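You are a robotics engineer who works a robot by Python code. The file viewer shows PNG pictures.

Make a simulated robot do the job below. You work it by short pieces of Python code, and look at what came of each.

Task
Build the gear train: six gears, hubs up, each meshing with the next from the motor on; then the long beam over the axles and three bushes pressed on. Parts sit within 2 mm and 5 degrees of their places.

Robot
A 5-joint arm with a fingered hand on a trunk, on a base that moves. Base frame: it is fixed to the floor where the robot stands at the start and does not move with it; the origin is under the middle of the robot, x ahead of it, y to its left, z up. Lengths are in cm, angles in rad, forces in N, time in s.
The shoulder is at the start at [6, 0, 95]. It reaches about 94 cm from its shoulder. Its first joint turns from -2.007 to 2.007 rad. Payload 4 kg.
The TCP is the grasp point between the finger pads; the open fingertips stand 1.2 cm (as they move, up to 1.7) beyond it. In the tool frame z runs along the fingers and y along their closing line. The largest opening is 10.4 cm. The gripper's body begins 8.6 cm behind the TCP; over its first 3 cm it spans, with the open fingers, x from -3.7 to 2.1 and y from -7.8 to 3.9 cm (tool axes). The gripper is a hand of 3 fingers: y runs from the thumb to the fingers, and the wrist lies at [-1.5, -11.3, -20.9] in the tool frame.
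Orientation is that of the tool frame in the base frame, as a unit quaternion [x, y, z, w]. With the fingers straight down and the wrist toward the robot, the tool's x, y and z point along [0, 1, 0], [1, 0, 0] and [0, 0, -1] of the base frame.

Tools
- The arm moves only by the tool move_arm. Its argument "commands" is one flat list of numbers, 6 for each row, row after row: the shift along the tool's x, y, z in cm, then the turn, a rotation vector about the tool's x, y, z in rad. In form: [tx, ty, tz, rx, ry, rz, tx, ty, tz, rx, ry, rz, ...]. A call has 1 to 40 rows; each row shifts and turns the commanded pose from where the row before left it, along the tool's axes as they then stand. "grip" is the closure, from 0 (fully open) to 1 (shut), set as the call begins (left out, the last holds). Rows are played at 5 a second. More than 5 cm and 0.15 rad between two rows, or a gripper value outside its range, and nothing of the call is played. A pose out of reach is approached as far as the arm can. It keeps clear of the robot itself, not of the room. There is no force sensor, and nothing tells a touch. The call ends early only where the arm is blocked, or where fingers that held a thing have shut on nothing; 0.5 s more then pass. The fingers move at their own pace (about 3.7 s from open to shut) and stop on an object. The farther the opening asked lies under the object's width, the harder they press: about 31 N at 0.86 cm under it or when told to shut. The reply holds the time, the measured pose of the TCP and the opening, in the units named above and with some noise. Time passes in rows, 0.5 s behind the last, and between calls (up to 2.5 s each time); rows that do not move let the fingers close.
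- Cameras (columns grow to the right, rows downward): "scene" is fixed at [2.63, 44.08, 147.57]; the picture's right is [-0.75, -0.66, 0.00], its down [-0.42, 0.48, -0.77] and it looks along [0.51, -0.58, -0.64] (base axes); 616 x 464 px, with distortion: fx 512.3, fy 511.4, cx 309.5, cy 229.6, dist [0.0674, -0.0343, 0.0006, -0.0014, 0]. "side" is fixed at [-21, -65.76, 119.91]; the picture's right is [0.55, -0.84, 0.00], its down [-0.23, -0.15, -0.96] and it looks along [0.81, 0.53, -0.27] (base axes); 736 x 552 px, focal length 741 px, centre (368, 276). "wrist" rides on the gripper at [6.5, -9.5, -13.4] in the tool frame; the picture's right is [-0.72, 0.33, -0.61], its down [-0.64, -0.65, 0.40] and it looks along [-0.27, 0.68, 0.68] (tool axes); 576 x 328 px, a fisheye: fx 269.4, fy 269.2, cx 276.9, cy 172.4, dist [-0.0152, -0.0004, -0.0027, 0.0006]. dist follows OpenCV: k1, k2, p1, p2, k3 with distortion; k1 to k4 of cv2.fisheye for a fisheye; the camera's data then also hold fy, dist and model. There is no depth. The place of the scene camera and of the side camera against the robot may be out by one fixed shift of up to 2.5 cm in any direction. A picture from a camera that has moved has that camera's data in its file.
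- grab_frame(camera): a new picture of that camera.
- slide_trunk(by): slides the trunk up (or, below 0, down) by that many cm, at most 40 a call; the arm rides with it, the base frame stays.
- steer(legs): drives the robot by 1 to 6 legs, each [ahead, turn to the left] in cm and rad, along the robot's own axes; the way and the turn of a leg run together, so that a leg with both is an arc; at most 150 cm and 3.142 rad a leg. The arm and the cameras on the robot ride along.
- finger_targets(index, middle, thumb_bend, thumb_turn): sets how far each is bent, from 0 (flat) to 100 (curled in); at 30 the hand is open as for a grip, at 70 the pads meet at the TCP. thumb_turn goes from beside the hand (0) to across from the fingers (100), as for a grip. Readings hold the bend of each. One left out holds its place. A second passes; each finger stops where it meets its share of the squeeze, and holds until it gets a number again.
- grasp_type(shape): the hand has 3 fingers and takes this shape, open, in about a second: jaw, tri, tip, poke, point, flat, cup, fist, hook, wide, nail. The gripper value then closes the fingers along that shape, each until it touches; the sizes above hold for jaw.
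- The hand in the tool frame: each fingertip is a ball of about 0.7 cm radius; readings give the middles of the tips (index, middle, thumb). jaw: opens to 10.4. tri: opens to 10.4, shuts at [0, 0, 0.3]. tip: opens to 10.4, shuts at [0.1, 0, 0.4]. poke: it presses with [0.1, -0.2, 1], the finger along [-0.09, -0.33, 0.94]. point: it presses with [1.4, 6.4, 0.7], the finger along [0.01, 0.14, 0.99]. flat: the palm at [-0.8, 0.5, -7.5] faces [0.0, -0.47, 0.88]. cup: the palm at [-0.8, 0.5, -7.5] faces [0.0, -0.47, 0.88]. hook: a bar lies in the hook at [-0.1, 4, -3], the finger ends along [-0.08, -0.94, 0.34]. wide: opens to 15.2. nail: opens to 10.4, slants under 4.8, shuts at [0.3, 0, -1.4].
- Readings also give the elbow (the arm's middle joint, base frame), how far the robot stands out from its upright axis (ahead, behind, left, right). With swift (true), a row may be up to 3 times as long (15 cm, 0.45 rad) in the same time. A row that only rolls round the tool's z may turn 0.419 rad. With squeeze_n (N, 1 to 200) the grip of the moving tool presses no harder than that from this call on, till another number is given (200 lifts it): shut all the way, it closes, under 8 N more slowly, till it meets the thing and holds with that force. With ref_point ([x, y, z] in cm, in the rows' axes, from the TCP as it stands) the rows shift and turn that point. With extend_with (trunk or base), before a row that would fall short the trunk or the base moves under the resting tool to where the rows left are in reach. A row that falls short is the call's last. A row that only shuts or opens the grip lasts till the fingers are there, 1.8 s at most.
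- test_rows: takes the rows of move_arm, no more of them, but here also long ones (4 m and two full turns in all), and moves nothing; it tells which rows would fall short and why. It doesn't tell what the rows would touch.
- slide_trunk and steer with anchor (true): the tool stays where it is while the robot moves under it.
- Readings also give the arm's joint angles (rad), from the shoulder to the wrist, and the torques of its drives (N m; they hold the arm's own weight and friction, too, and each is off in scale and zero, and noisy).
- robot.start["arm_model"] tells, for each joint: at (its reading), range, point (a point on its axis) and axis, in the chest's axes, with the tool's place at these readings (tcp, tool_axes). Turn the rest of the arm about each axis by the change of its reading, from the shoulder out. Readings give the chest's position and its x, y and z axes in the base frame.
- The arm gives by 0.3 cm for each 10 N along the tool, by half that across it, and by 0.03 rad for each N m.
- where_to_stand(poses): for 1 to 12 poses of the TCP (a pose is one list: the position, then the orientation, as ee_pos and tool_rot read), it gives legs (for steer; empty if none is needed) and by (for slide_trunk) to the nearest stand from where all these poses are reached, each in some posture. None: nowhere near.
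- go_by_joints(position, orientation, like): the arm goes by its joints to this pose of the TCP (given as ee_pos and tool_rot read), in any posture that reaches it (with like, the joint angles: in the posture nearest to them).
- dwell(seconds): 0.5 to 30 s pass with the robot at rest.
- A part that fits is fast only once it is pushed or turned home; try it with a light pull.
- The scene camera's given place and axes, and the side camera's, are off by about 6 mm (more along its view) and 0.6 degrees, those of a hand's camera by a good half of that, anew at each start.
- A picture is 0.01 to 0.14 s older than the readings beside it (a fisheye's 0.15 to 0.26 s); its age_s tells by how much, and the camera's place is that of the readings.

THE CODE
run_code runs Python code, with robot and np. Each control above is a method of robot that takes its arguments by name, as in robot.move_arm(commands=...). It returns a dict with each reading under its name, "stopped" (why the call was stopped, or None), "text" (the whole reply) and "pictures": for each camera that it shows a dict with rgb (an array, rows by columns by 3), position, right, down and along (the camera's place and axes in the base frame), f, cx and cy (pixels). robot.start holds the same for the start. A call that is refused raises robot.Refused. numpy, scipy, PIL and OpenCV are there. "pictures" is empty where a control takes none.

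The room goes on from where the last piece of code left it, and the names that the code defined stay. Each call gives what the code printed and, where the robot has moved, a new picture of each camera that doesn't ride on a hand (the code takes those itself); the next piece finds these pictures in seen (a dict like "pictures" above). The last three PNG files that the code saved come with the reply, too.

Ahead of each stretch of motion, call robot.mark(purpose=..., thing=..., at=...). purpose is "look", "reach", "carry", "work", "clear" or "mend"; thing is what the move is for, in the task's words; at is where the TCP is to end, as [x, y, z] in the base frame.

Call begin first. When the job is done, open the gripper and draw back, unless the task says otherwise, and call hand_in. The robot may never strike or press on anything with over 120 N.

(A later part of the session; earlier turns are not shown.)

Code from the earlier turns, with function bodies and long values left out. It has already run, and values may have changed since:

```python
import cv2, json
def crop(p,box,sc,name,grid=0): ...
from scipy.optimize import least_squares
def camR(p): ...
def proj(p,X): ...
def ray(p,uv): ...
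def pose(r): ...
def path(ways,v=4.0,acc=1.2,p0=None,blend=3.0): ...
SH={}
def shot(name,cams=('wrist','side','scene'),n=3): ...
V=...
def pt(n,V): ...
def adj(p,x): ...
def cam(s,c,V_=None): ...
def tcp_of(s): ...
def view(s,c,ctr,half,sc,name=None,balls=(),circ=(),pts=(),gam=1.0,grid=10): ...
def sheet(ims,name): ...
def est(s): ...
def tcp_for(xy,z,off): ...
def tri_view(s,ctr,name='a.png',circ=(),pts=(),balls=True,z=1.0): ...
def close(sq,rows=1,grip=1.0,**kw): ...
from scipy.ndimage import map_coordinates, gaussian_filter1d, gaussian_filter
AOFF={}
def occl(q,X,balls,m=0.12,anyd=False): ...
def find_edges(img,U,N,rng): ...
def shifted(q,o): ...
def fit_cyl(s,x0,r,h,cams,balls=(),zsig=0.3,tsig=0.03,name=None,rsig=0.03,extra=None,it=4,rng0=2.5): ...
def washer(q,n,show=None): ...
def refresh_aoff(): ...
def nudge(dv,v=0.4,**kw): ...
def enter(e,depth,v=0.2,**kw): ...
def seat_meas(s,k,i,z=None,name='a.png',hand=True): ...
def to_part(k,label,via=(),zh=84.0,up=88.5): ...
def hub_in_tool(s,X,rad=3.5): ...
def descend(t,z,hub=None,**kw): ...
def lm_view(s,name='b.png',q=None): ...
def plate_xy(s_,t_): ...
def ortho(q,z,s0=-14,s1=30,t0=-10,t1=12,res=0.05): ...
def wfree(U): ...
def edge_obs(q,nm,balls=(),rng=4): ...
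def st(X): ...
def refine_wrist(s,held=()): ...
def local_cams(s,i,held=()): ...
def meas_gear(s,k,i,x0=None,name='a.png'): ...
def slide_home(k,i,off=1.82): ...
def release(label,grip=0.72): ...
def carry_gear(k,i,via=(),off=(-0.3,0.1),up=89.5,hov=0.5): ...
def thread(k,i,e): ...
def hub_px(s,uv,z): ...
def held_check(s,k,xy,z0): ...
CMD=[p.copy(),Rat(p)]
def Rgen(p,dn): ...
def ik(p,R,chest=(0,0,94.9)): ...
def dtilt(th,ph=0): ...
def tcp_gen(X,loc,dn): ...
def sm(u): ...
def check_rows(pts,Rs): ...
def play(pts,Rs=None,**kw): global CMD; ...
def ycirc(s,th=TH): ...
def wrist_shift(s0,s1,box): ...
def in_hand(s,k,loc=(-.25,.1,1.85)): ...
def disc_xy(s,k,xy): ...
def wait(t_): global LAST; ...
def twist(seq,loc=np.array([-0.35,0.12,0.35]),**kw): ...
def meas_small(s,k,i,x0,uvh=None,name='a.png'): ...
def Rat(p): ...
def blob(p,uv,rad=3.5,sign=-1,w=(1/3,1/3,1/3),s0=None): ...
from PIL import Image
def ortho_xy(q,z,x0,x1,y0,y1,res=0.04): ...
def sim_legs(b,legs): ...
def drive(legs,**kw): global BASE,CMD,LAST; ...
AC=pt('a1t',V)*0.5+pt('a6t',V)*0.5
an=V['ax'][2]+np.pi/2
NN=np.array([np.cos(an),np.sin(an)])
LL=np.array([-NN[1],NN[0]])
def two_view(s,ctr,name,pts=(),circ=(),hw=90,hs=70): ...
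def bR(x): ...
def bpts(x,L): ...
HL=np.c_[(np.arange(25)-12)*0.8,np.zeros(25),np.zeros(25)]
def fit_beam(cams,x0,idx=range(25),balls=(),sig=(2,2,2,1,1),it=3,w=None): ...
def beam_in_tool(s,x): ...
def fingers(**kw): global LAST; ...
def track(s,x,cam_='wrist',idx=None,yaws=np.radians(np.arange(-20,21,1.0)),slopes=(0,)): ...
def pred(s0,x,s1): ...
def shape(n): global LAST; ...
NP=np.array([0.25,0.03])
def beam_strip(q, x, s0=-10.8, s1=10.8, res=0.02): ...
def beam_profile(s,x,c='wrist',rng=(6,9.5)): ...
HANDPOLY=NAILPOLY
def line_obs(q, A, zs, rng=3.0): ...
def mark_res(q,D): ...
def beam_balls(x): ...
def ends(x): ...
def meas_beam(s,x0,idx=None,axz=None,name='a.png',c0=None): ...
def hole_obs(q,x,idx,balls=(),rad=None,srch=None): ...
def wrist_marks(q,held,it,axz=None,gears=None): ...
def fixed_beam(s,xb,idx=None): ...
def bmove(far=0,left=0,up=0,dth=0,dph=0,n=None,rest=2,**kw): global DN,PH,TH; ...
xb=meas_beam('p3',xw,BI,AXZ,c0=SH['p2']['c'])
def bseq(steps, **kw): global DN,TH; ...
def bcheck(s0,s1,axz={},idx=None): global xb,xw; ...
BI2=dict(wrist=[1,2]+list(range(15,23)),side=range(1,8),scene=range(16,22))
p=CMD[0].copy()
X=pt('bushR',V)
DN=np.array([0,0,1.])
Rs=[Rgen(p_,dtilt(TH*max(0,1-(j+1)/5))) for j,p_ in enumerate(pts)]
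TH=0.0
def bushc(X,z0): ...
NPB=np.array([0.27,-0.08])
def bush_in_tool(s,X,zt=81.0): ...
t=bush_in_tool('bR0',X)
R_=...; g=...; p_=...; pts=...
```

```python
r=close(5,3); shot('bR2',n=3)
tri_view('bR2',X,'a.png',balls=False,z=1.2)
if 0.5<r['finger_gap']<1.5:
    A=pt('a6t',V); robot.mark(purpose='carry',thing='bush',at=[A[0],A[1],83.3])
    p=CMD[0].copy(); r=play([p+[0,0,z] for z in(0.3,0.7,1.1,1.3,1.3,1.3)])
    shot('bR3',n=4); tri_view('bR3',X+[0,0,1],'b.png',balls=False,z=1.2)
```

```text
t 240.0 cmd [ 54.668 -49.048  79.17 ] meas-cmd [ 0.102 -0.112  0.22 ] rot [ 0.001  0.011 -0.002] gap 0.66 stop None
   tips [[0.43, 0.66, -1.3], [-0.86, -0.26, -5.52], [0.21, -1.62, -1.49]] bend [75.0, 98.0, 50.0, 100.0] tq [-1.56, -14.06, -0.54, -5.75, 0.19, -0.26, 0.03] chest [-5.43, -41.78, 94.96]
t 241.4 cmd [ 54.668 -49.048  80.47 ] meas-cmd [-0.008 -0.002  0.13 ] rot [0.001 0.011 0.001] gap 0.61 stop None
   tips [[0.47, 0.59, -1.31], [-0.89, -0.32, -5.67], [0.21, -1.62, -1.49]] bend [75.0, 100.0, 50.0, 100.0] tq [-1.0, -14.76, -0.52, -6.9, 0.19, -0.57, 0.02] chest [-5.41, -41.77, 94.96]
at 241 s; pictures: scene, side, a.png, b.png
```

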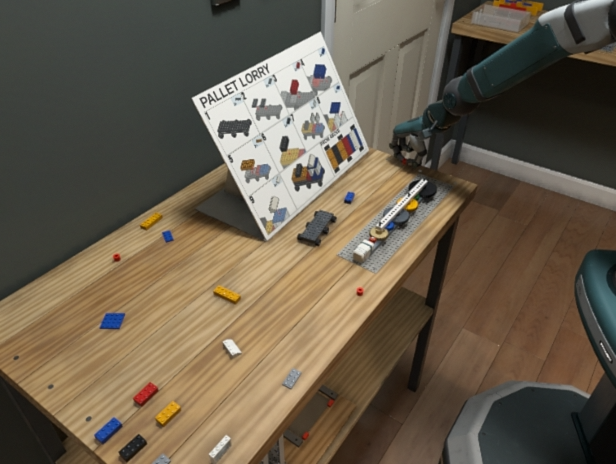

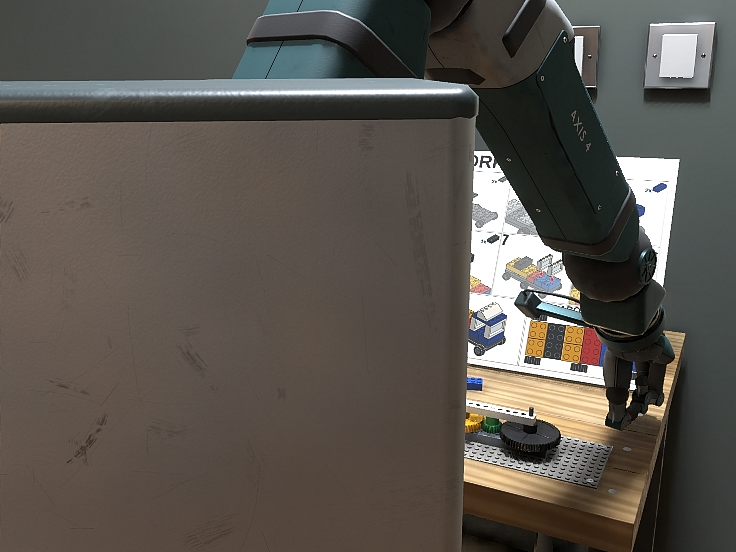

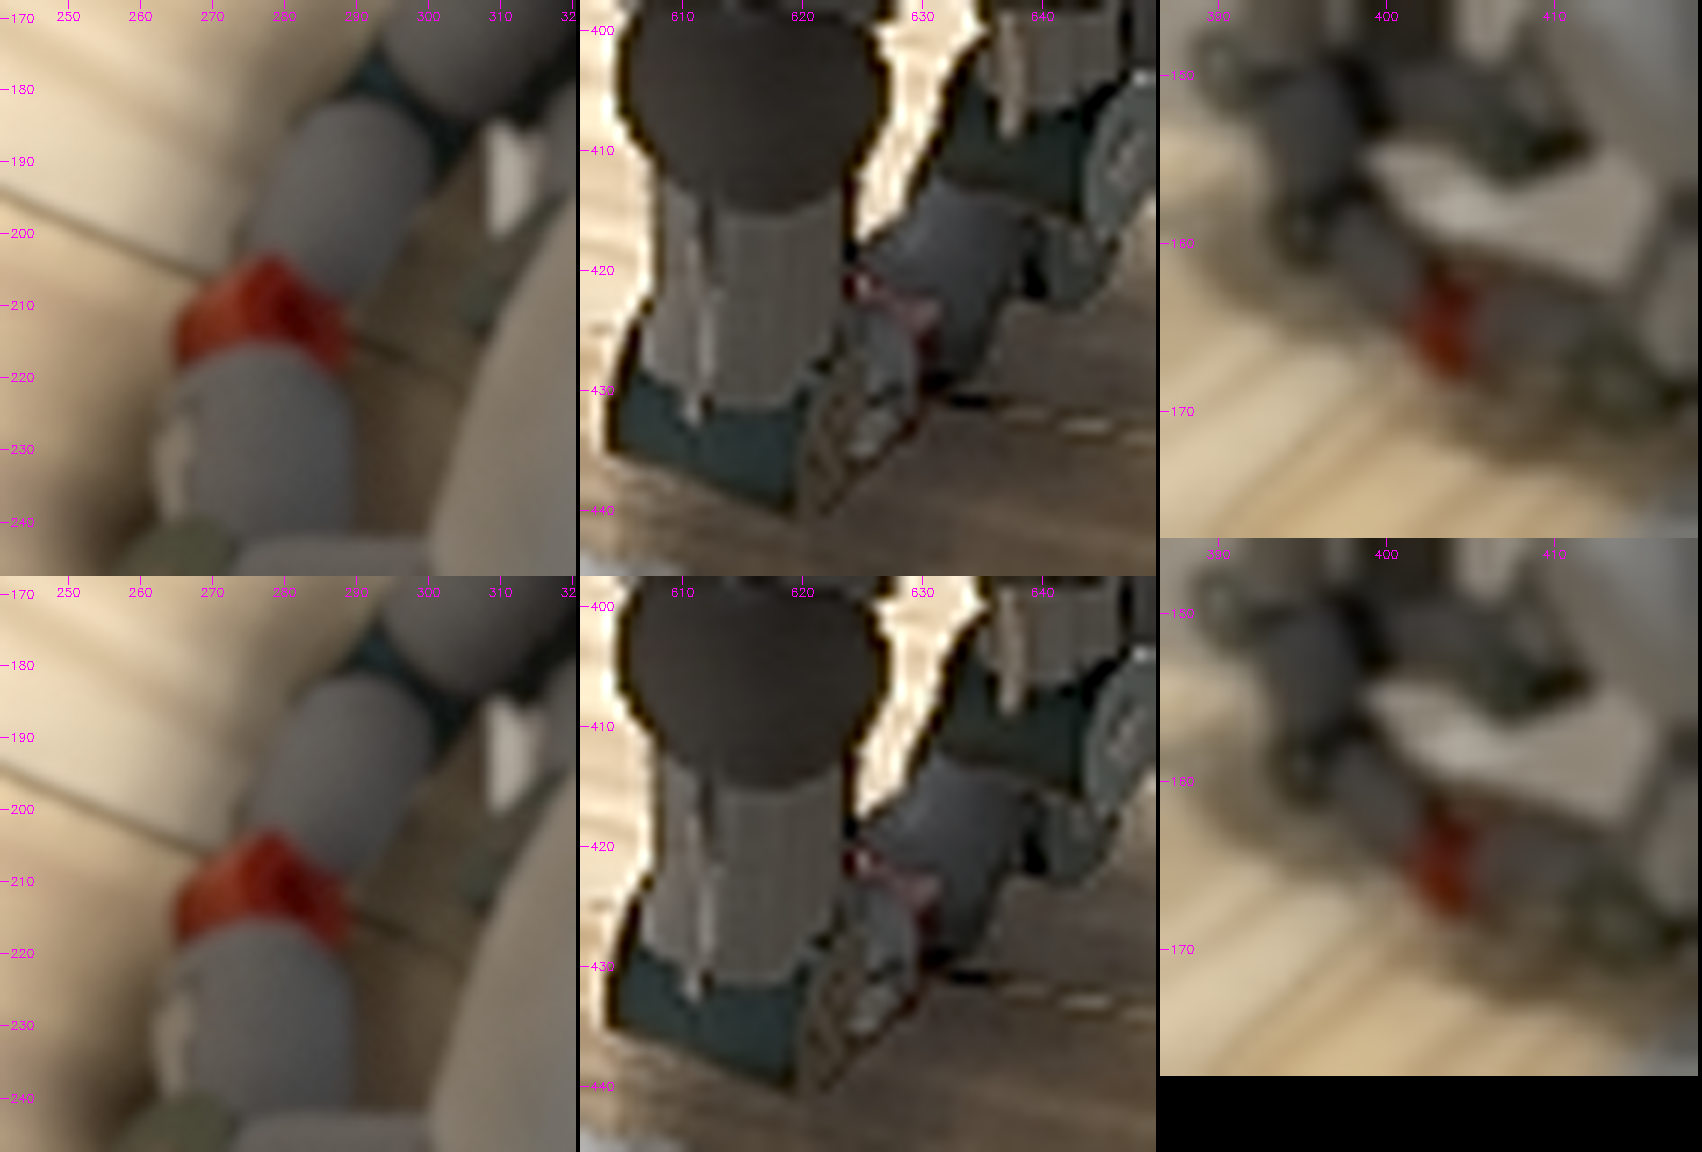

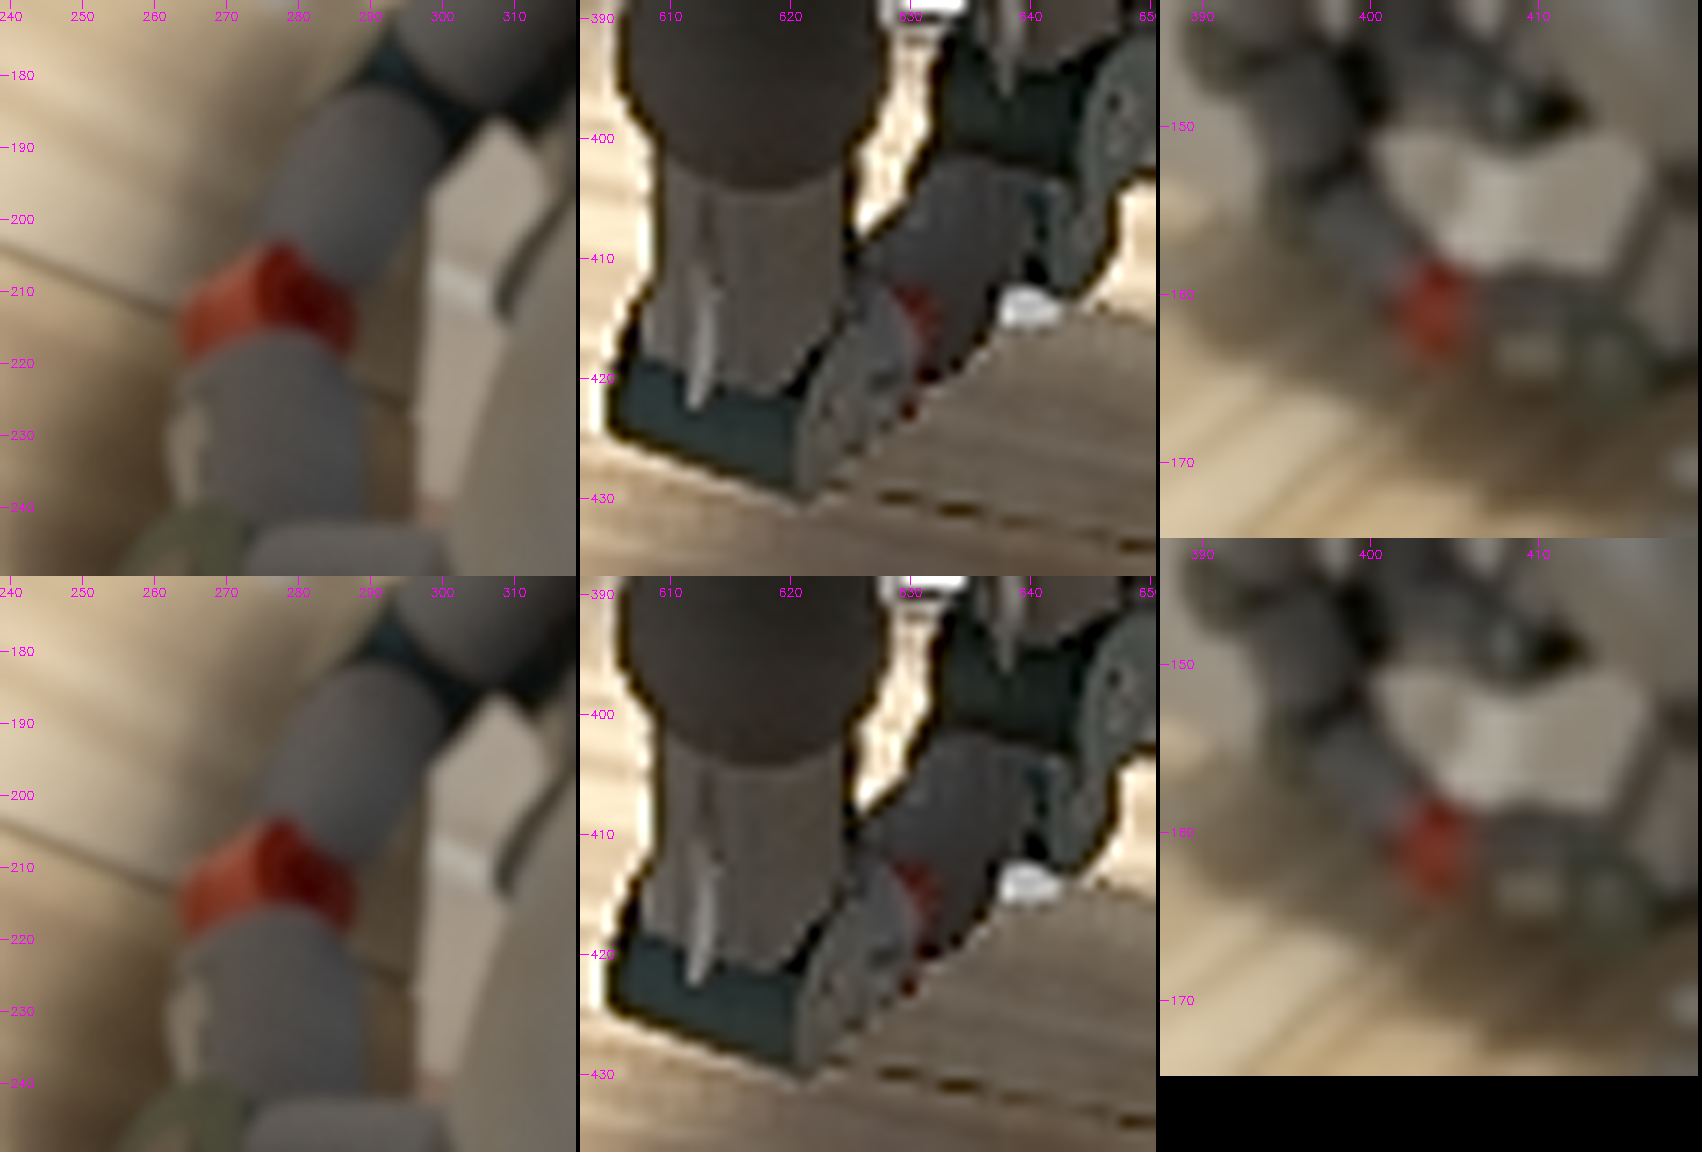

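```python
def toolcam(s):
    q=dict(cam(s,'wrist')); p,R=tcp_of(s); q['position']=R.T@(q['position']-p)
    for k in('right','down','along'): q[k]=R.T@q[k]
    return q
def redmap(q):
    im=q['rgb']; return im[...,0]-1.9*im[...,1]+0.9*im[...,2]
def bush_ring(x,r,z,a,sg=-1):
    # x: bottom centre and tilt; sg -1: in the tool frame (up is -z)
    u=np.array([x[3],x[4],sg*1.0]); u/=np.linalg.norm(u); e1=np.array([1,0,0.])-u[0]*u; e1/=np.linalg.norm(e1); e2=np.cross(u,e1)
    return x[:3]+z*u+r*(np.cos(a)[:,None]*e1+np.sin(a)[:,None]*e2)
FING=[np.array([[273,205],[277,202],[281,203.5],[285,208],[289,211.5],[300,200],[290,180],[275,195]],np.float32),np.array([[262,222],[268,218.5],[273,215.5],[279,214.5],[284,216.5],[289,221],[290,240],[262,240]],np.float32)]
def bush_edges(q,x,r,h,masks=(),sg=-1,rng=2.5):
    a=np.linspace(0,2*np.pi,60,endpoint=False); rm=redmap(q); out=[]; ax=proj(q,bush_ring(x,0,h,a[:1],sg))[0]-proj(q,x[:3])[0]; ax/=np.linalg.norm(ax)
    for z,sgn in((0,-1),(h,1)):
        U=proj(q,bush_ring(x,r,z,a,sg)); T=np.roll(U,-1,0)-np.roll(U,1,0); N=np.c_[T[:,1],-T[:,0]]; N/=np.linalg.norm(N,axis=1)[:,None]; N*=np.sign(((U-U.mean(0))*N).sum(1))[:,None]
        ts=np.arange(-rng-1,rng+1.01,0.1)
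        for j in np.where(sgn*(N@ax)>-0.05)[0]:
            if any(cv2.pointPolygonTest(m,(float(U[j,0]),float(U[j,1])),True)>-0.8 for m in masks): continue
            P=U[j]+ts[:,None]*N[j]; v=map_coordinates(rm,[P[:,1],P[:,0]],order=3); g=-gaussian_filter1d(v,4,order=1); i=np.argmax(g*(np.abs(ts)<=rng)); m=np.abs(ts-ts[i])<1.5
            if g[i]>0.5: k=np.maximum(g[m]-0.4*g[i],0); out.append((z>0,a[j],U[j]+N[j]*(k@ts[m]/k.sum()),N[j]))
    return out
def bush_res(q,x,r,h,O,sg=-1): return np.array([(proj(q,bush_ring(x,r,h*top,np.array([a]),sg))[0]-E)@N for top,a,E,N in O])
def bush_draw(q,x,r,h,O=(),sg=-1,hw=22,extra=()):
    c0=proj(q,bush_ring(x,0,h/2,np.zeros(1),sg))[0]; b=(int(c0[0]-hw),int(c0[1]-hw)); sc=560/(2*hw); im=crop(255*(q['rgb']/255)**0.65,(b[0],b[1],b[0]+2*hw,b[1]+2*hw),sc,None,10)
    tp=lambda u:(((u-b+0.5)*sc-0.5)*16).round().astype(np.int32); a=np.linspace(0,6.283,40)
    for rr,z in((r,0),(r,h),(.23,h),(.23,0)): cv2.polylines(im,[tp(proj(q,bush_ring(x,rr,z,a,sg)))],True,(0,255,0),1,cv2.LINE_AA,4)
    for _,_,E,_ in O: cv2.circle(im,tuple(int(v) for v in tp(E)),24,(0,255,255),-1,cv2.LINE_AA,4)
    for P in extra: cv2.polylines(im,[tp(proj(q,P))],True,(255,0,255),1,cv2.LINE_AA,4)
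    return im
def bush_fit(s,x0,sig,masks=(),rh=None,uvh=None):
    q=toolcam(s); x0=np.array(x0,float); z=np.r_[x0,BR,BH]; z0=z.copy(); sg=np.r_[sig,rh or (1e-4,1e-4)]
    for it in range(4):
        O=bush_edges(q,z[:5],z[5],z[6],masks,rng=[3,2,1.5,1.5][it])
        def f(z):
            e=bush_res(q,z[:5],z[5],z[6],O); ex=[] if uvh is None else (proj(q,bush_ring(z[:5],0,z[6],np.zeros(1)))[0]-uvh)/0.15
            return np.r_[np.sign(e)*np.sqrt(np.log1p((e/0.4)**2)),(z-z0)/sg,ex]
        so=least_squares(f,z,x_scale=0.05); z=so.x
    print(s,'bush bottom in tool',z[:3],'tilt',z[3:5],'r,h',z[5:],'rms',bush_res(q,z[:5],z[5],z[6],O).std().round(2),'sd',np.sqrt(np.diag(np.linalg.pinv(so.jac.T@so.jac)))[:5])
    return z,bush_draw(q,z[:5],z[5],z[6],O)
BR,BH=0.6,0.93; ZB=-0.72
z1,i1=bush_fit('bR1',[0.2,-0.07,ZB,0,0],[1,1,1e-3,1e-3,1e-3],rh=(0.1,0.1),uvh=np.array([283.487,210.349])); BR,BH=z1[5:]
z1b,_=bush_fit('bR1',z1[:5],[1,1,1e-3,.1,.1],[m+np.float32([3,-2.3]) for m in FING])
z2,i2=bush_fit('bR2',[0.25,-0.3,ZB,0,0],[1,1,1e-3,.1,.1],FING)
z3,i3=bush_fit('bR3',[0.3,-0.3,ZB,0,0],[1,1,1e-3,.1,.1],FING)
sheet([i1,i2,i3],'a.png')
```

```text
bR1 bush bottom in tool [ 0.227 -0.048 -0.72 ] tilt [-0. -0.] r,h [0.609 0.94 ] rms 0.53 sd [0.01  0.014 0.001 0.001 0.001]
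bR1 bush bottom in tool [ 0.229 -0.09  -0.72 ] tilt [0.02  0.047] r,h [0.609 0.94 ] rms 0.16 sd [0.018 0.037 0.001 0.054 0.077]
bR2 bush bottom in tool [ 0.277 -0.297 -0.72 ] tilt [0.007 0.023] r,h [0.609 0.94 ] rms 0.25 sd [0.018 0.039 0.001 0.043 0.074]
bR3 bush bottom in tool [ 0.325 -0.405 -0.72 ] tilt [0.037 0.033] r,h [0.609 0.94 ] rms 0.19 sd [0.018 0.037 0.001 0.046 0.07 ]
at 241 s; pictures: a.png
```

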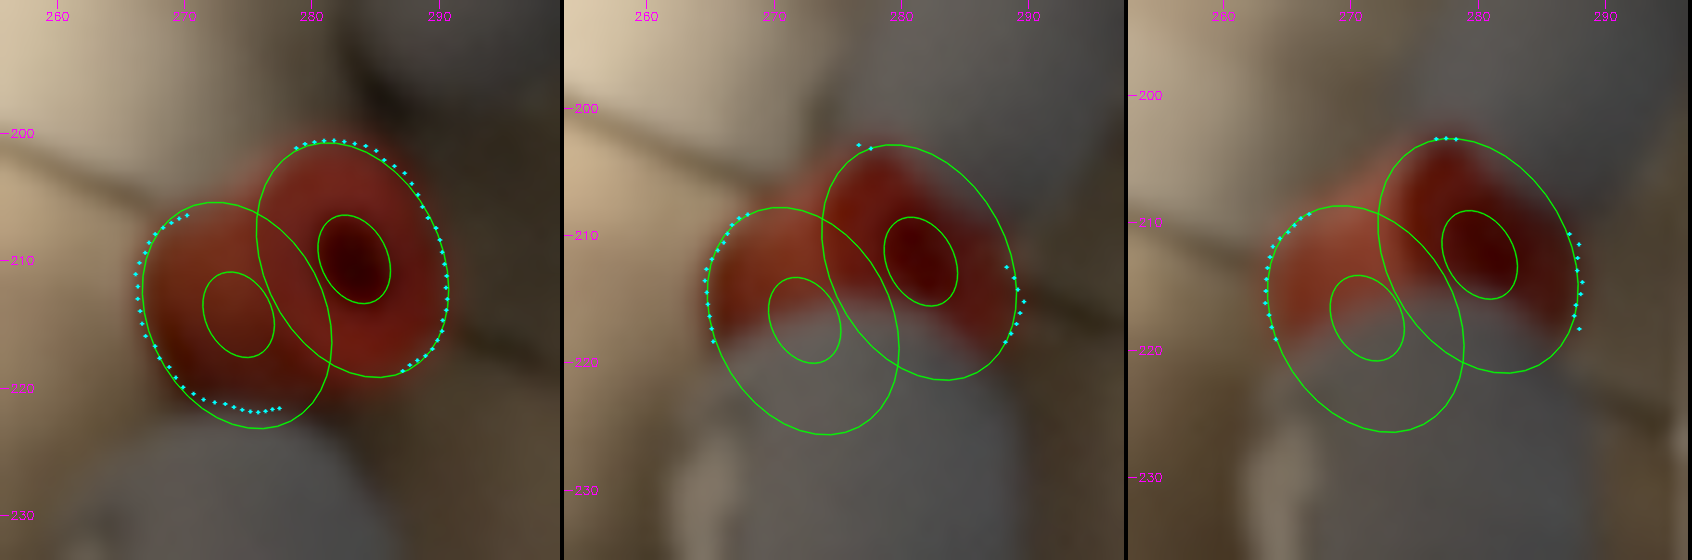

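```python
BLOC=np.array([0.31,-0.36,-0.70])
g=tcp_gen(A+[0,0,0.35],BLOC+[-0.09,0.08,0],DN); p=CMD[0].copy()
pts=path([p+[-0.8,0.6,3.5],g+[1.5,-1.2,1.5],g+[0,0,0.9],g],2.2,0.5,blend=2.0); pts+=[pts[-1]]*2
r=play(pts)
shot('bR4',n=6)
z4,i4=bush_fit('bR4',z3[:5],[1,1,1e-3,.1,.1],FING)
tri_view('bR4',A+[0,0,.5],'a.png',balls=False,z=1.2,pts=[A])
crop(255*(SH['bR4']['wrist']['rgb']/255)**0.7,(30,30,400,328),4.5,'b.png',10);
```

```text
t 244.3 cmd [ 45.282 -41.71   84.477] meas-cmd [ 0.008 -0.06   0.203] rot [ 0.002  0.007 -0.006] gap 0.61 stop None
   tips [[0.38, 0.7, -1.4], [-0.89, -0.32, -5.67], [0.31, -1.65, -1.49]] bend [75.0, 100.0, 50.0, 100.0] tq [-0.85, -9.83, -0.52, -6.91, 0.19, -0.53, 0.04] chest [-5.42, -41.77, 94.96]
bR4 bush bottom in tool [ 0.382 -0.333 -0.72 ] tilt [0.139 0.001] r,h [0.609 0.94 ] rms 0.22 sd [0.013 0.036 0.001 0.03  0.082]
at 244 s; pictures: scene, side, a.png, b.png
```

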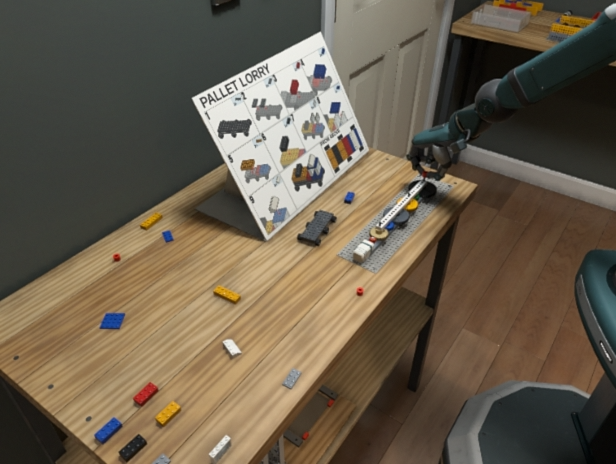

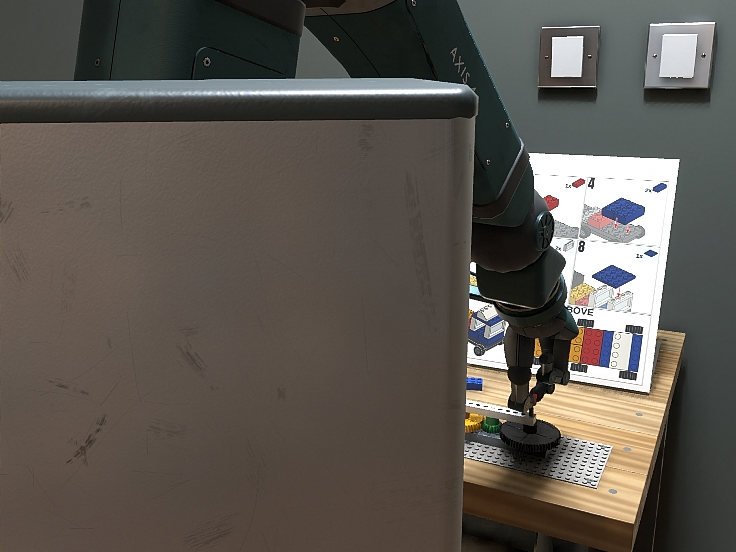

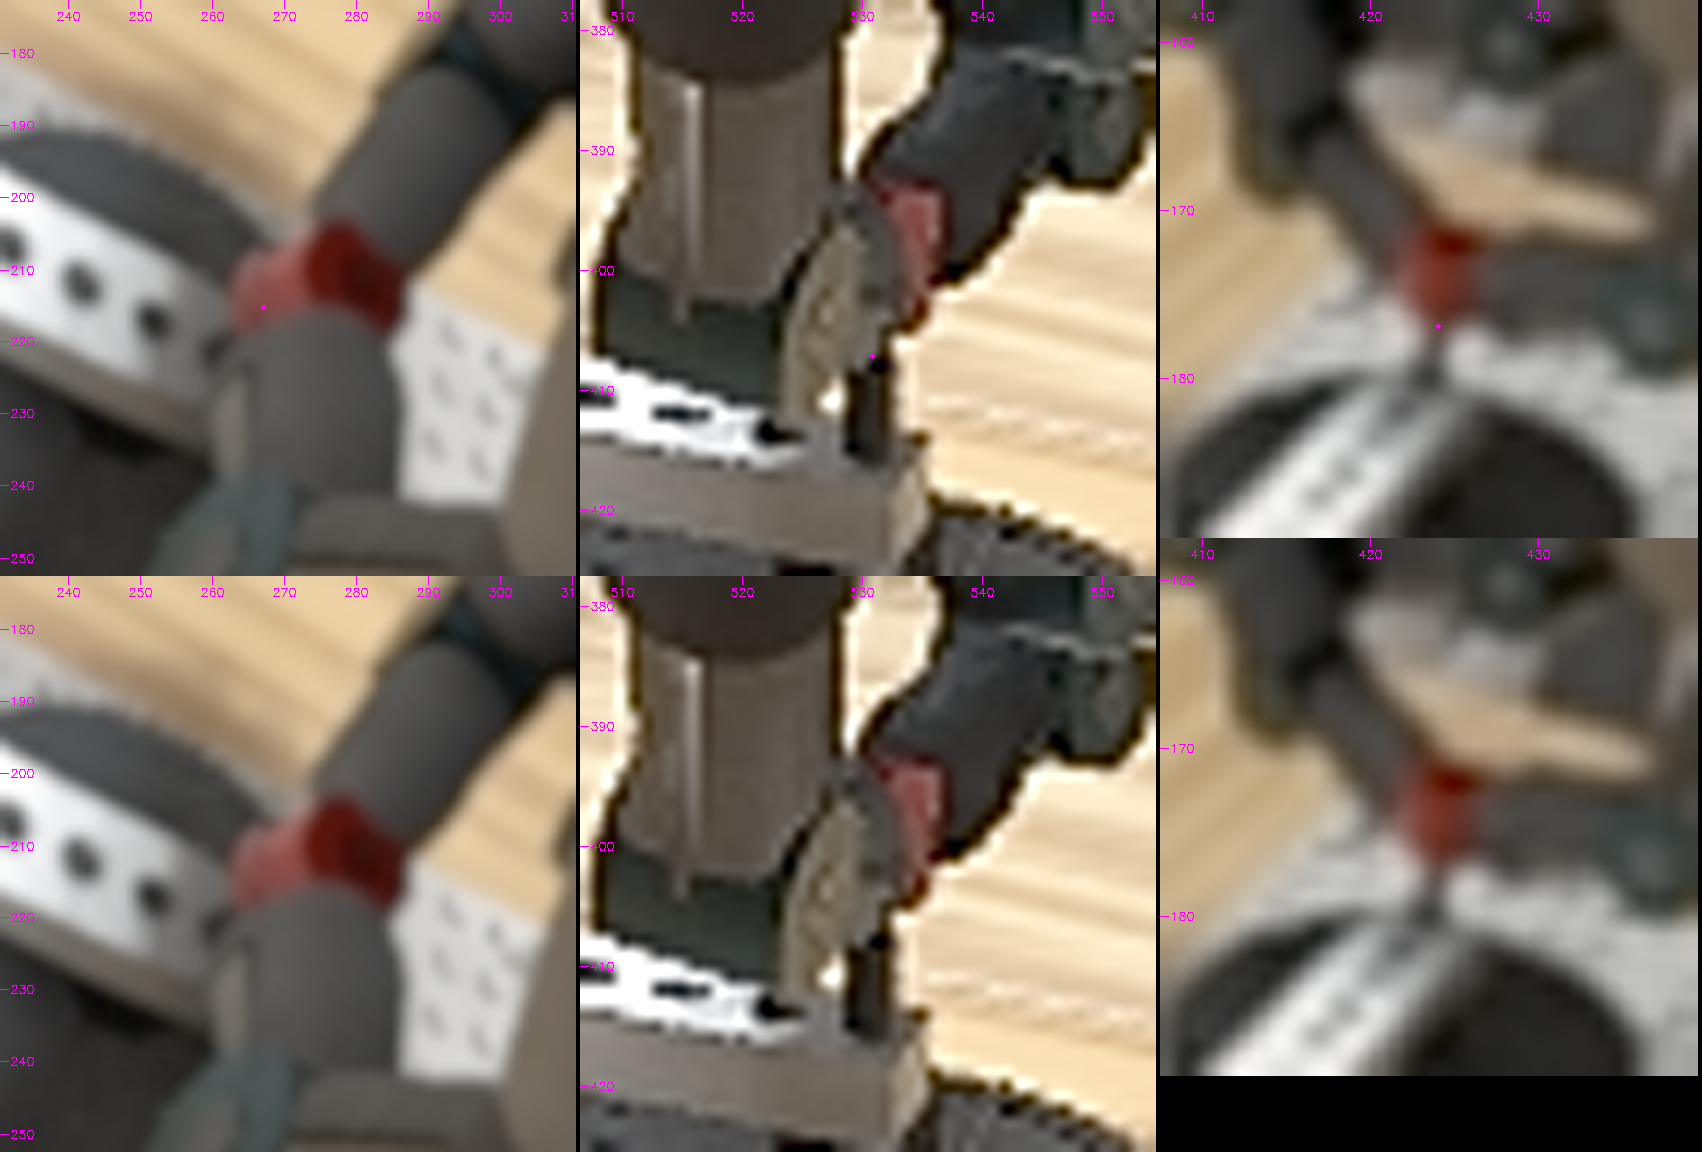

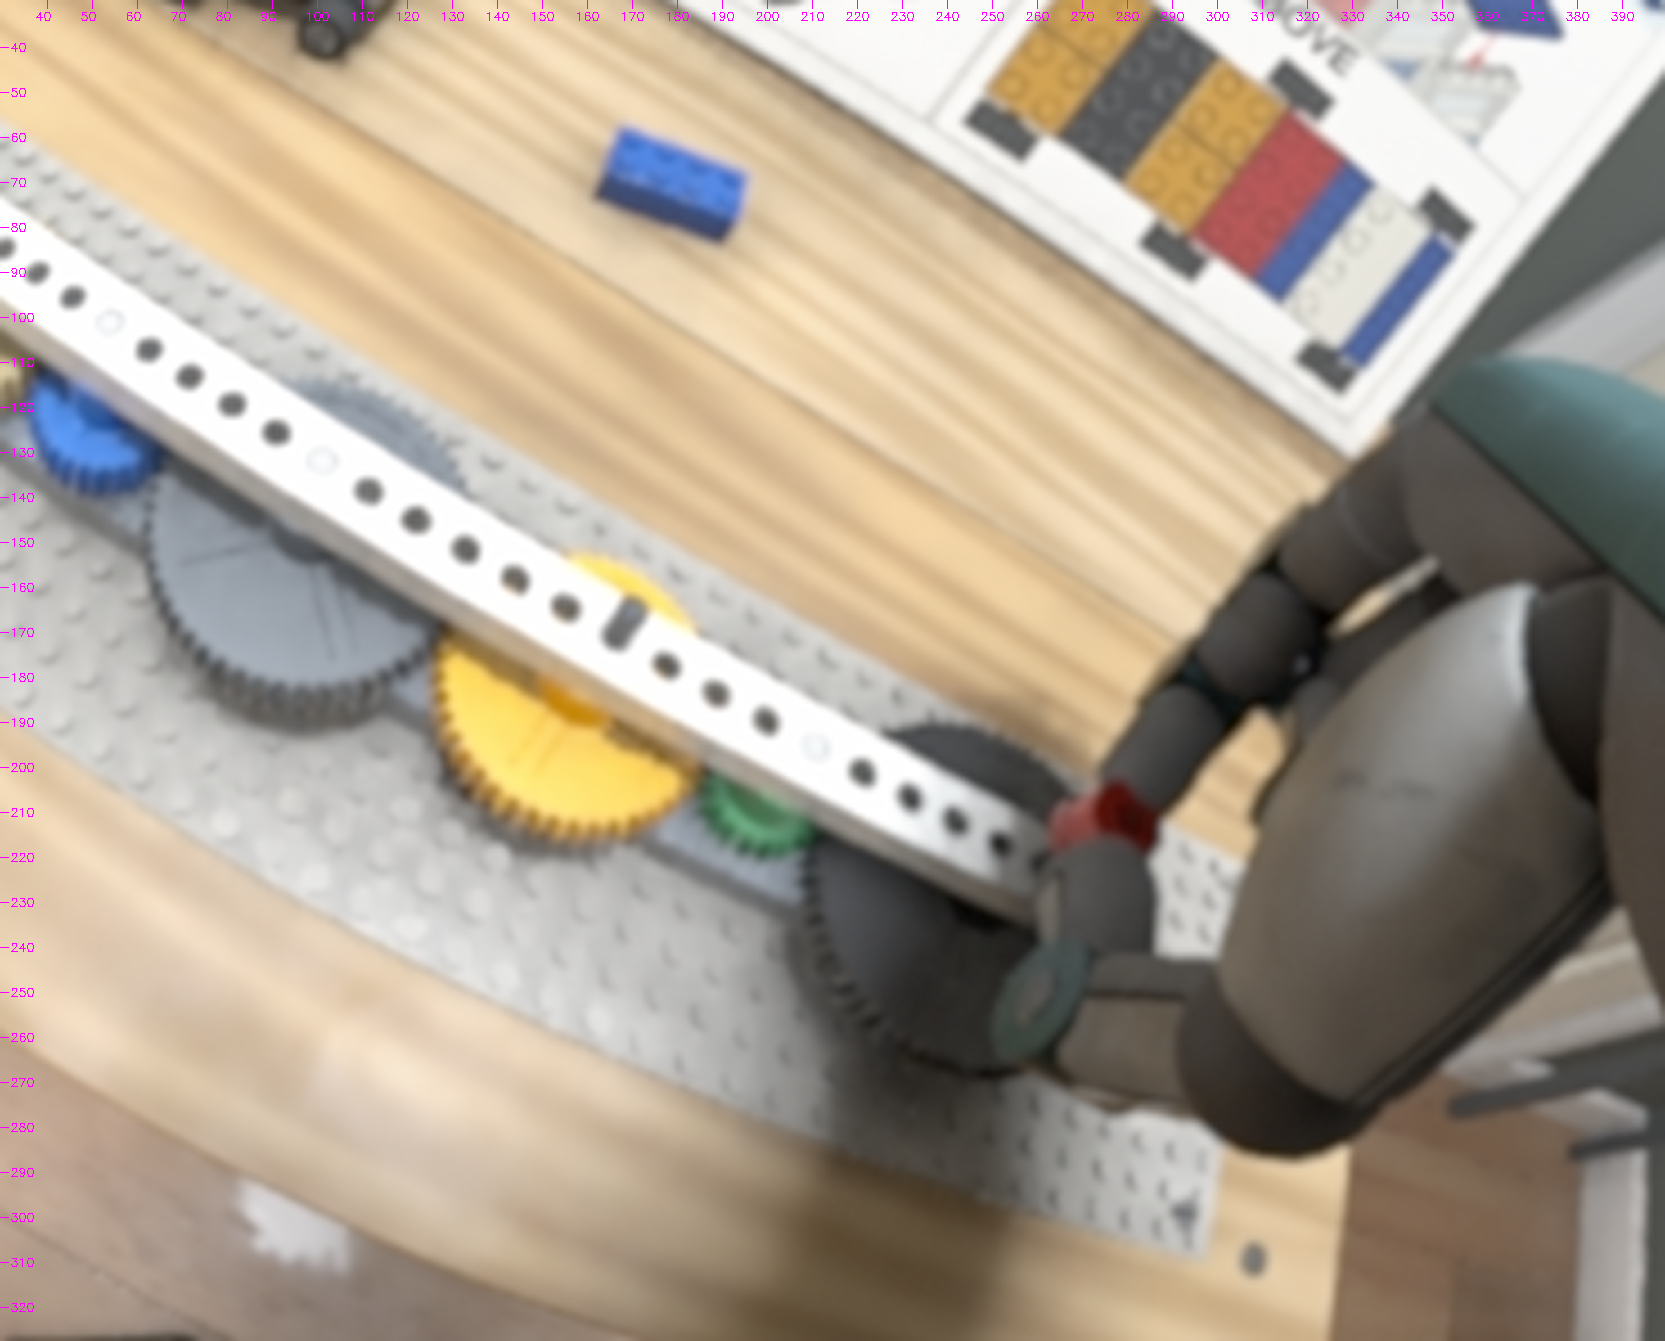

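```python
BH_IDX=[i for i in range(25) if i not in(0,5,9,15,20,24)]
XB=np.r_[AC[:2]+0.008*NN-0.01*LL,83.965,an+np.pi/2,0]
xf=fit_beam(dict(side=shifted(cam('bR0','side'),AOFF['side',6]),scene=cam('bR0','scene')),XB,dict(side=[1,2,3,4,6,7],scene=[i for i in BH_IDX if i not in(8,10,23,1)]),sig=(1,1,1,.002,.002)); print('beam now',ends(xf))
def nail_balls(s):
    p,R=est(s); T=np.array(SH[s]['r']['fingertips']); out=[]
    for ch in([(T[0],.66),(T[0]+[0,1.7,-0.8],.85),(T[0]+[0,4.2,-2.6],1.0),(np.array([0.6,3.4,-7.5]),1.1)],[(T[2],.8),(T[2]+[0,-2.2,-.8],1.15),(T[2]+[0,-2.4,-4],1.3),(np.array([0,-3.5,-9]),1.8)],[(T[1],.7),(np.array([-.9,0,-3.8]),.85),(np.array([-1,3,-3.5]),1.)]):
        for (a,ra),(b,rb) in zip(ch,ch[1:]):
            for u in np.linspace(0,1,7): out.append((p+R@(a+(b-a)*u),ra+(rb-ra)*u))
    return out
BUSHED=[]
def locate_wrist(s,i,c0=None):
    q0=cam(s,'wrist'); p,R=tcp_of(s); bb=[(p+R@(BLOC+[0,0,-.45]),0.8)]+[(pt(f'a{j}t',V)-[0,0,.4],0.8) for j in BUSHED]; held=beam_balls(XB)+bb
    c=np.array([-0.1,-0.04,-0.03,-0.001,0,0.001]) if c0 is None else c0.copy()
    for it in range(3):
        q=adj(q0,c); H=bpts(XB,HL); U=proj(q,H); ok=wfree(U)&~occl(q,H,bb,0.35)&(U[:,0]>45)&np.array([cv2.pointPolygonTest(HANDPOLY,(float(u),float(v)),True)<-4 for u,v in U])
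        O=hole_obs(q,XB,[j for j in BH_IDX if ok[j]]); D=wrist_marks(q,held,it) if it else []; Hh=H[[j for j,_ in O]]; B=np.array([b for _,b in O])
        def f(c):
            e=(proj(adj(q0,c),Hh)-B).ravel(); return np.r_[2*np.sign(e)*np.sqrt(np.log1p((e/(0.25 if it else 1.5))**2)),0.7*mark_res(adj(q0,c),D) if D else [],c[:3]/0.2,c[3:]/0.003]
        c=least_squares(f,c,x_scale=[.05]*3+[.002]*3).x
    q=adj(q0,c); print('wrist fix',c,'holes',[j for j,_ in O],'res',np.median(np.abs(proj(q,Hh)-B)).round(2)); SH[s]['q']=q; SH[s]['c']=c
    qt=toolcam(s); Rt=camR(q).T@camR(qt); return q,q['position']-Rt@qt['position'],Rt
def flu(d): return np.array([d[:2]@NN,d[:2]@LL,d[2]])
def bush_over(s,i,loc,name='a.png',cams=('side','scene')):
    q,p,R=locate_wrist(s,i); A=pt(f'a{i}t',V); u=R@np.r_[loc[3:5],-1]; x=np.r_[p+R@loc[:3],u[:2]/u[2]]
    print('tcp-cmd',flu(p-SH[s]['cmd'][0]),'bush bottom from axle top (far,left,up)',flu(x[:3]-A),'tilt',x[3:5])
    a=np.linspace(0,6.283,30); ring=[A+[0,0,z]+np.c_[.23*np.cos(a),.23*np.sin(a),a*0] for z in(0,-.86)]
    Q=[(q,22)]+[(shifted(cam(s,c),AOFF[c,i]),{'side':14,'scene':8}[c]) for c in cams]
    top=[bush_draw(k,x,BR,BH,sg=1,hw=h,extra=ring) for k,h in Q]; raw=[]
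    for k,h in Q:
        c0=proj(k,bush_ring(x,0,BH/2,np.zeros(1),1))[0]; b=(int(c0[0]-h),int(c0[1]-h)); raw.append(crop(255*(k['rgb']/255)**0.65,(b[0],b[1],b[0]+2*h,b[1]+2*h),560/(2*h),None,5))
    sheet([np.vstack(z) for z in zip(top,raw)],name); return x
x=bush_over('bR4',6,np.array([0.38,-0.35,-0.72,0.03,0]))
Image.fromarray(i4).save('b.png')
```

```text
{'side': [1, 2, 3, 4, 6, 7], 'scene': [11, 12, 16, 17, 18, 19, 21, 22]} rms px 0.146 sd [0.015 0.011 0.012 0.002 0.001]
beam now [[-0.008  0.01  -1.663]
 [-0.007  0.01  -1.665]
 [-0.006  0.01  -1.666]]
wrist fix [-0.02  -0.19  -0.018 -0.002  0.004 -0.   ] holes [1, 2, 3, 4, 6, 7, 8, 10, 11, 12, 13, 14, 16, 17, 18, 19, 21] res 0.03
tcp-cmd [-0.026 -0.013  0.11 ] bush bottom from axle top (far,left,up) [-0.054  0.154  0.486] tilt [0.013 0.024]
at 244 s; pictures: a.png, b.png
```

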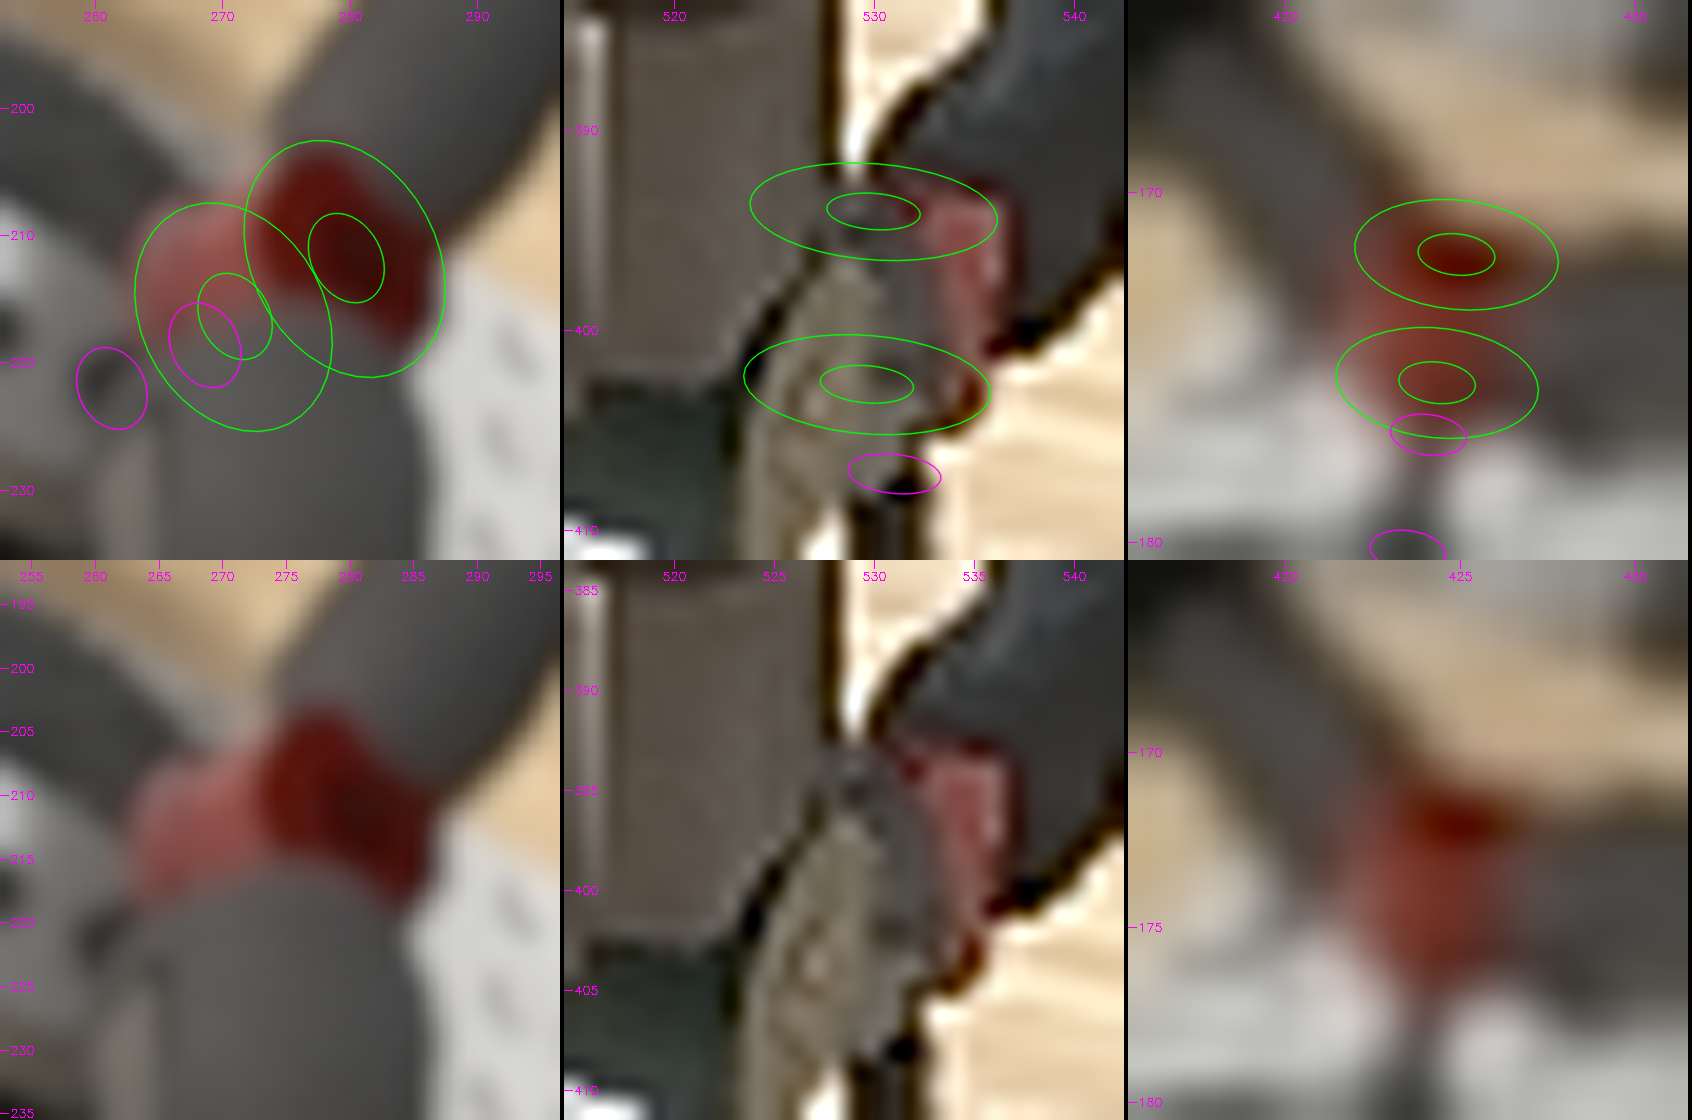

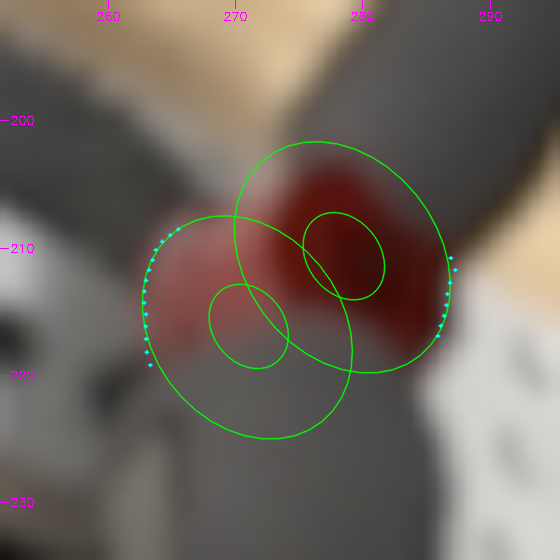

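```python
LOC=np.array([0.39,-0.34,-0.72,0.0,0]); BLOC=LOC[:3]
r=bseq([(.02,-.08,-.12),(.03,-.155,-.28),(.03,-.155,-.28),(.03,-.155,-.28)])
shot('bR5',n=4); z5,_=bush_fit('bR5',LOC,[1,1,1e-3,.1,.1],FING)
x=bush_over('bR5',6,LOC)
```

```text
t 245.2 cmd [ 45.327 -41.862  84.197] meas-cmd [0.173 0.082 0.143] rot [ 0.002  0.007 -0.002] gap 0.61 stop None
   tips [[0.38, 0.7, -1.4], [-0.89, -0.32, -5.67], [0.31, -1.65, -1.49]] bend [75.0, 100.0, 50.0, 100.0] tq [-1.11, -10.2, -0.63, -6.59, 0.23, -0.56, 0.03] chest [-5.41, -41.77, 94.96]
bR5 bush bottom in tool [ 0.394 -0.321 -0.72 ] tilt [ 0.119 -0.03 ] r,h [0.609 0.94 ] rms 0.19 sd [0.014 0.036 0.001 0.031 0.082]
wrist fix [ 0.038 -0.071 -0.117 -0.003  0.006  0.001] holes [1, 2, 3, 4, 6, 7, 8, 10, 11, 12, 13, 14, 16, 17, 18, 19] res 0.05
tcp-cmd [0.049 0.039 0.072] bush bottom from axle top (far,left,up) [0.06  0.057 0.167] tilt [ 0.007 -0.006]
at 245 s; pictures: scene, side, a.png
```

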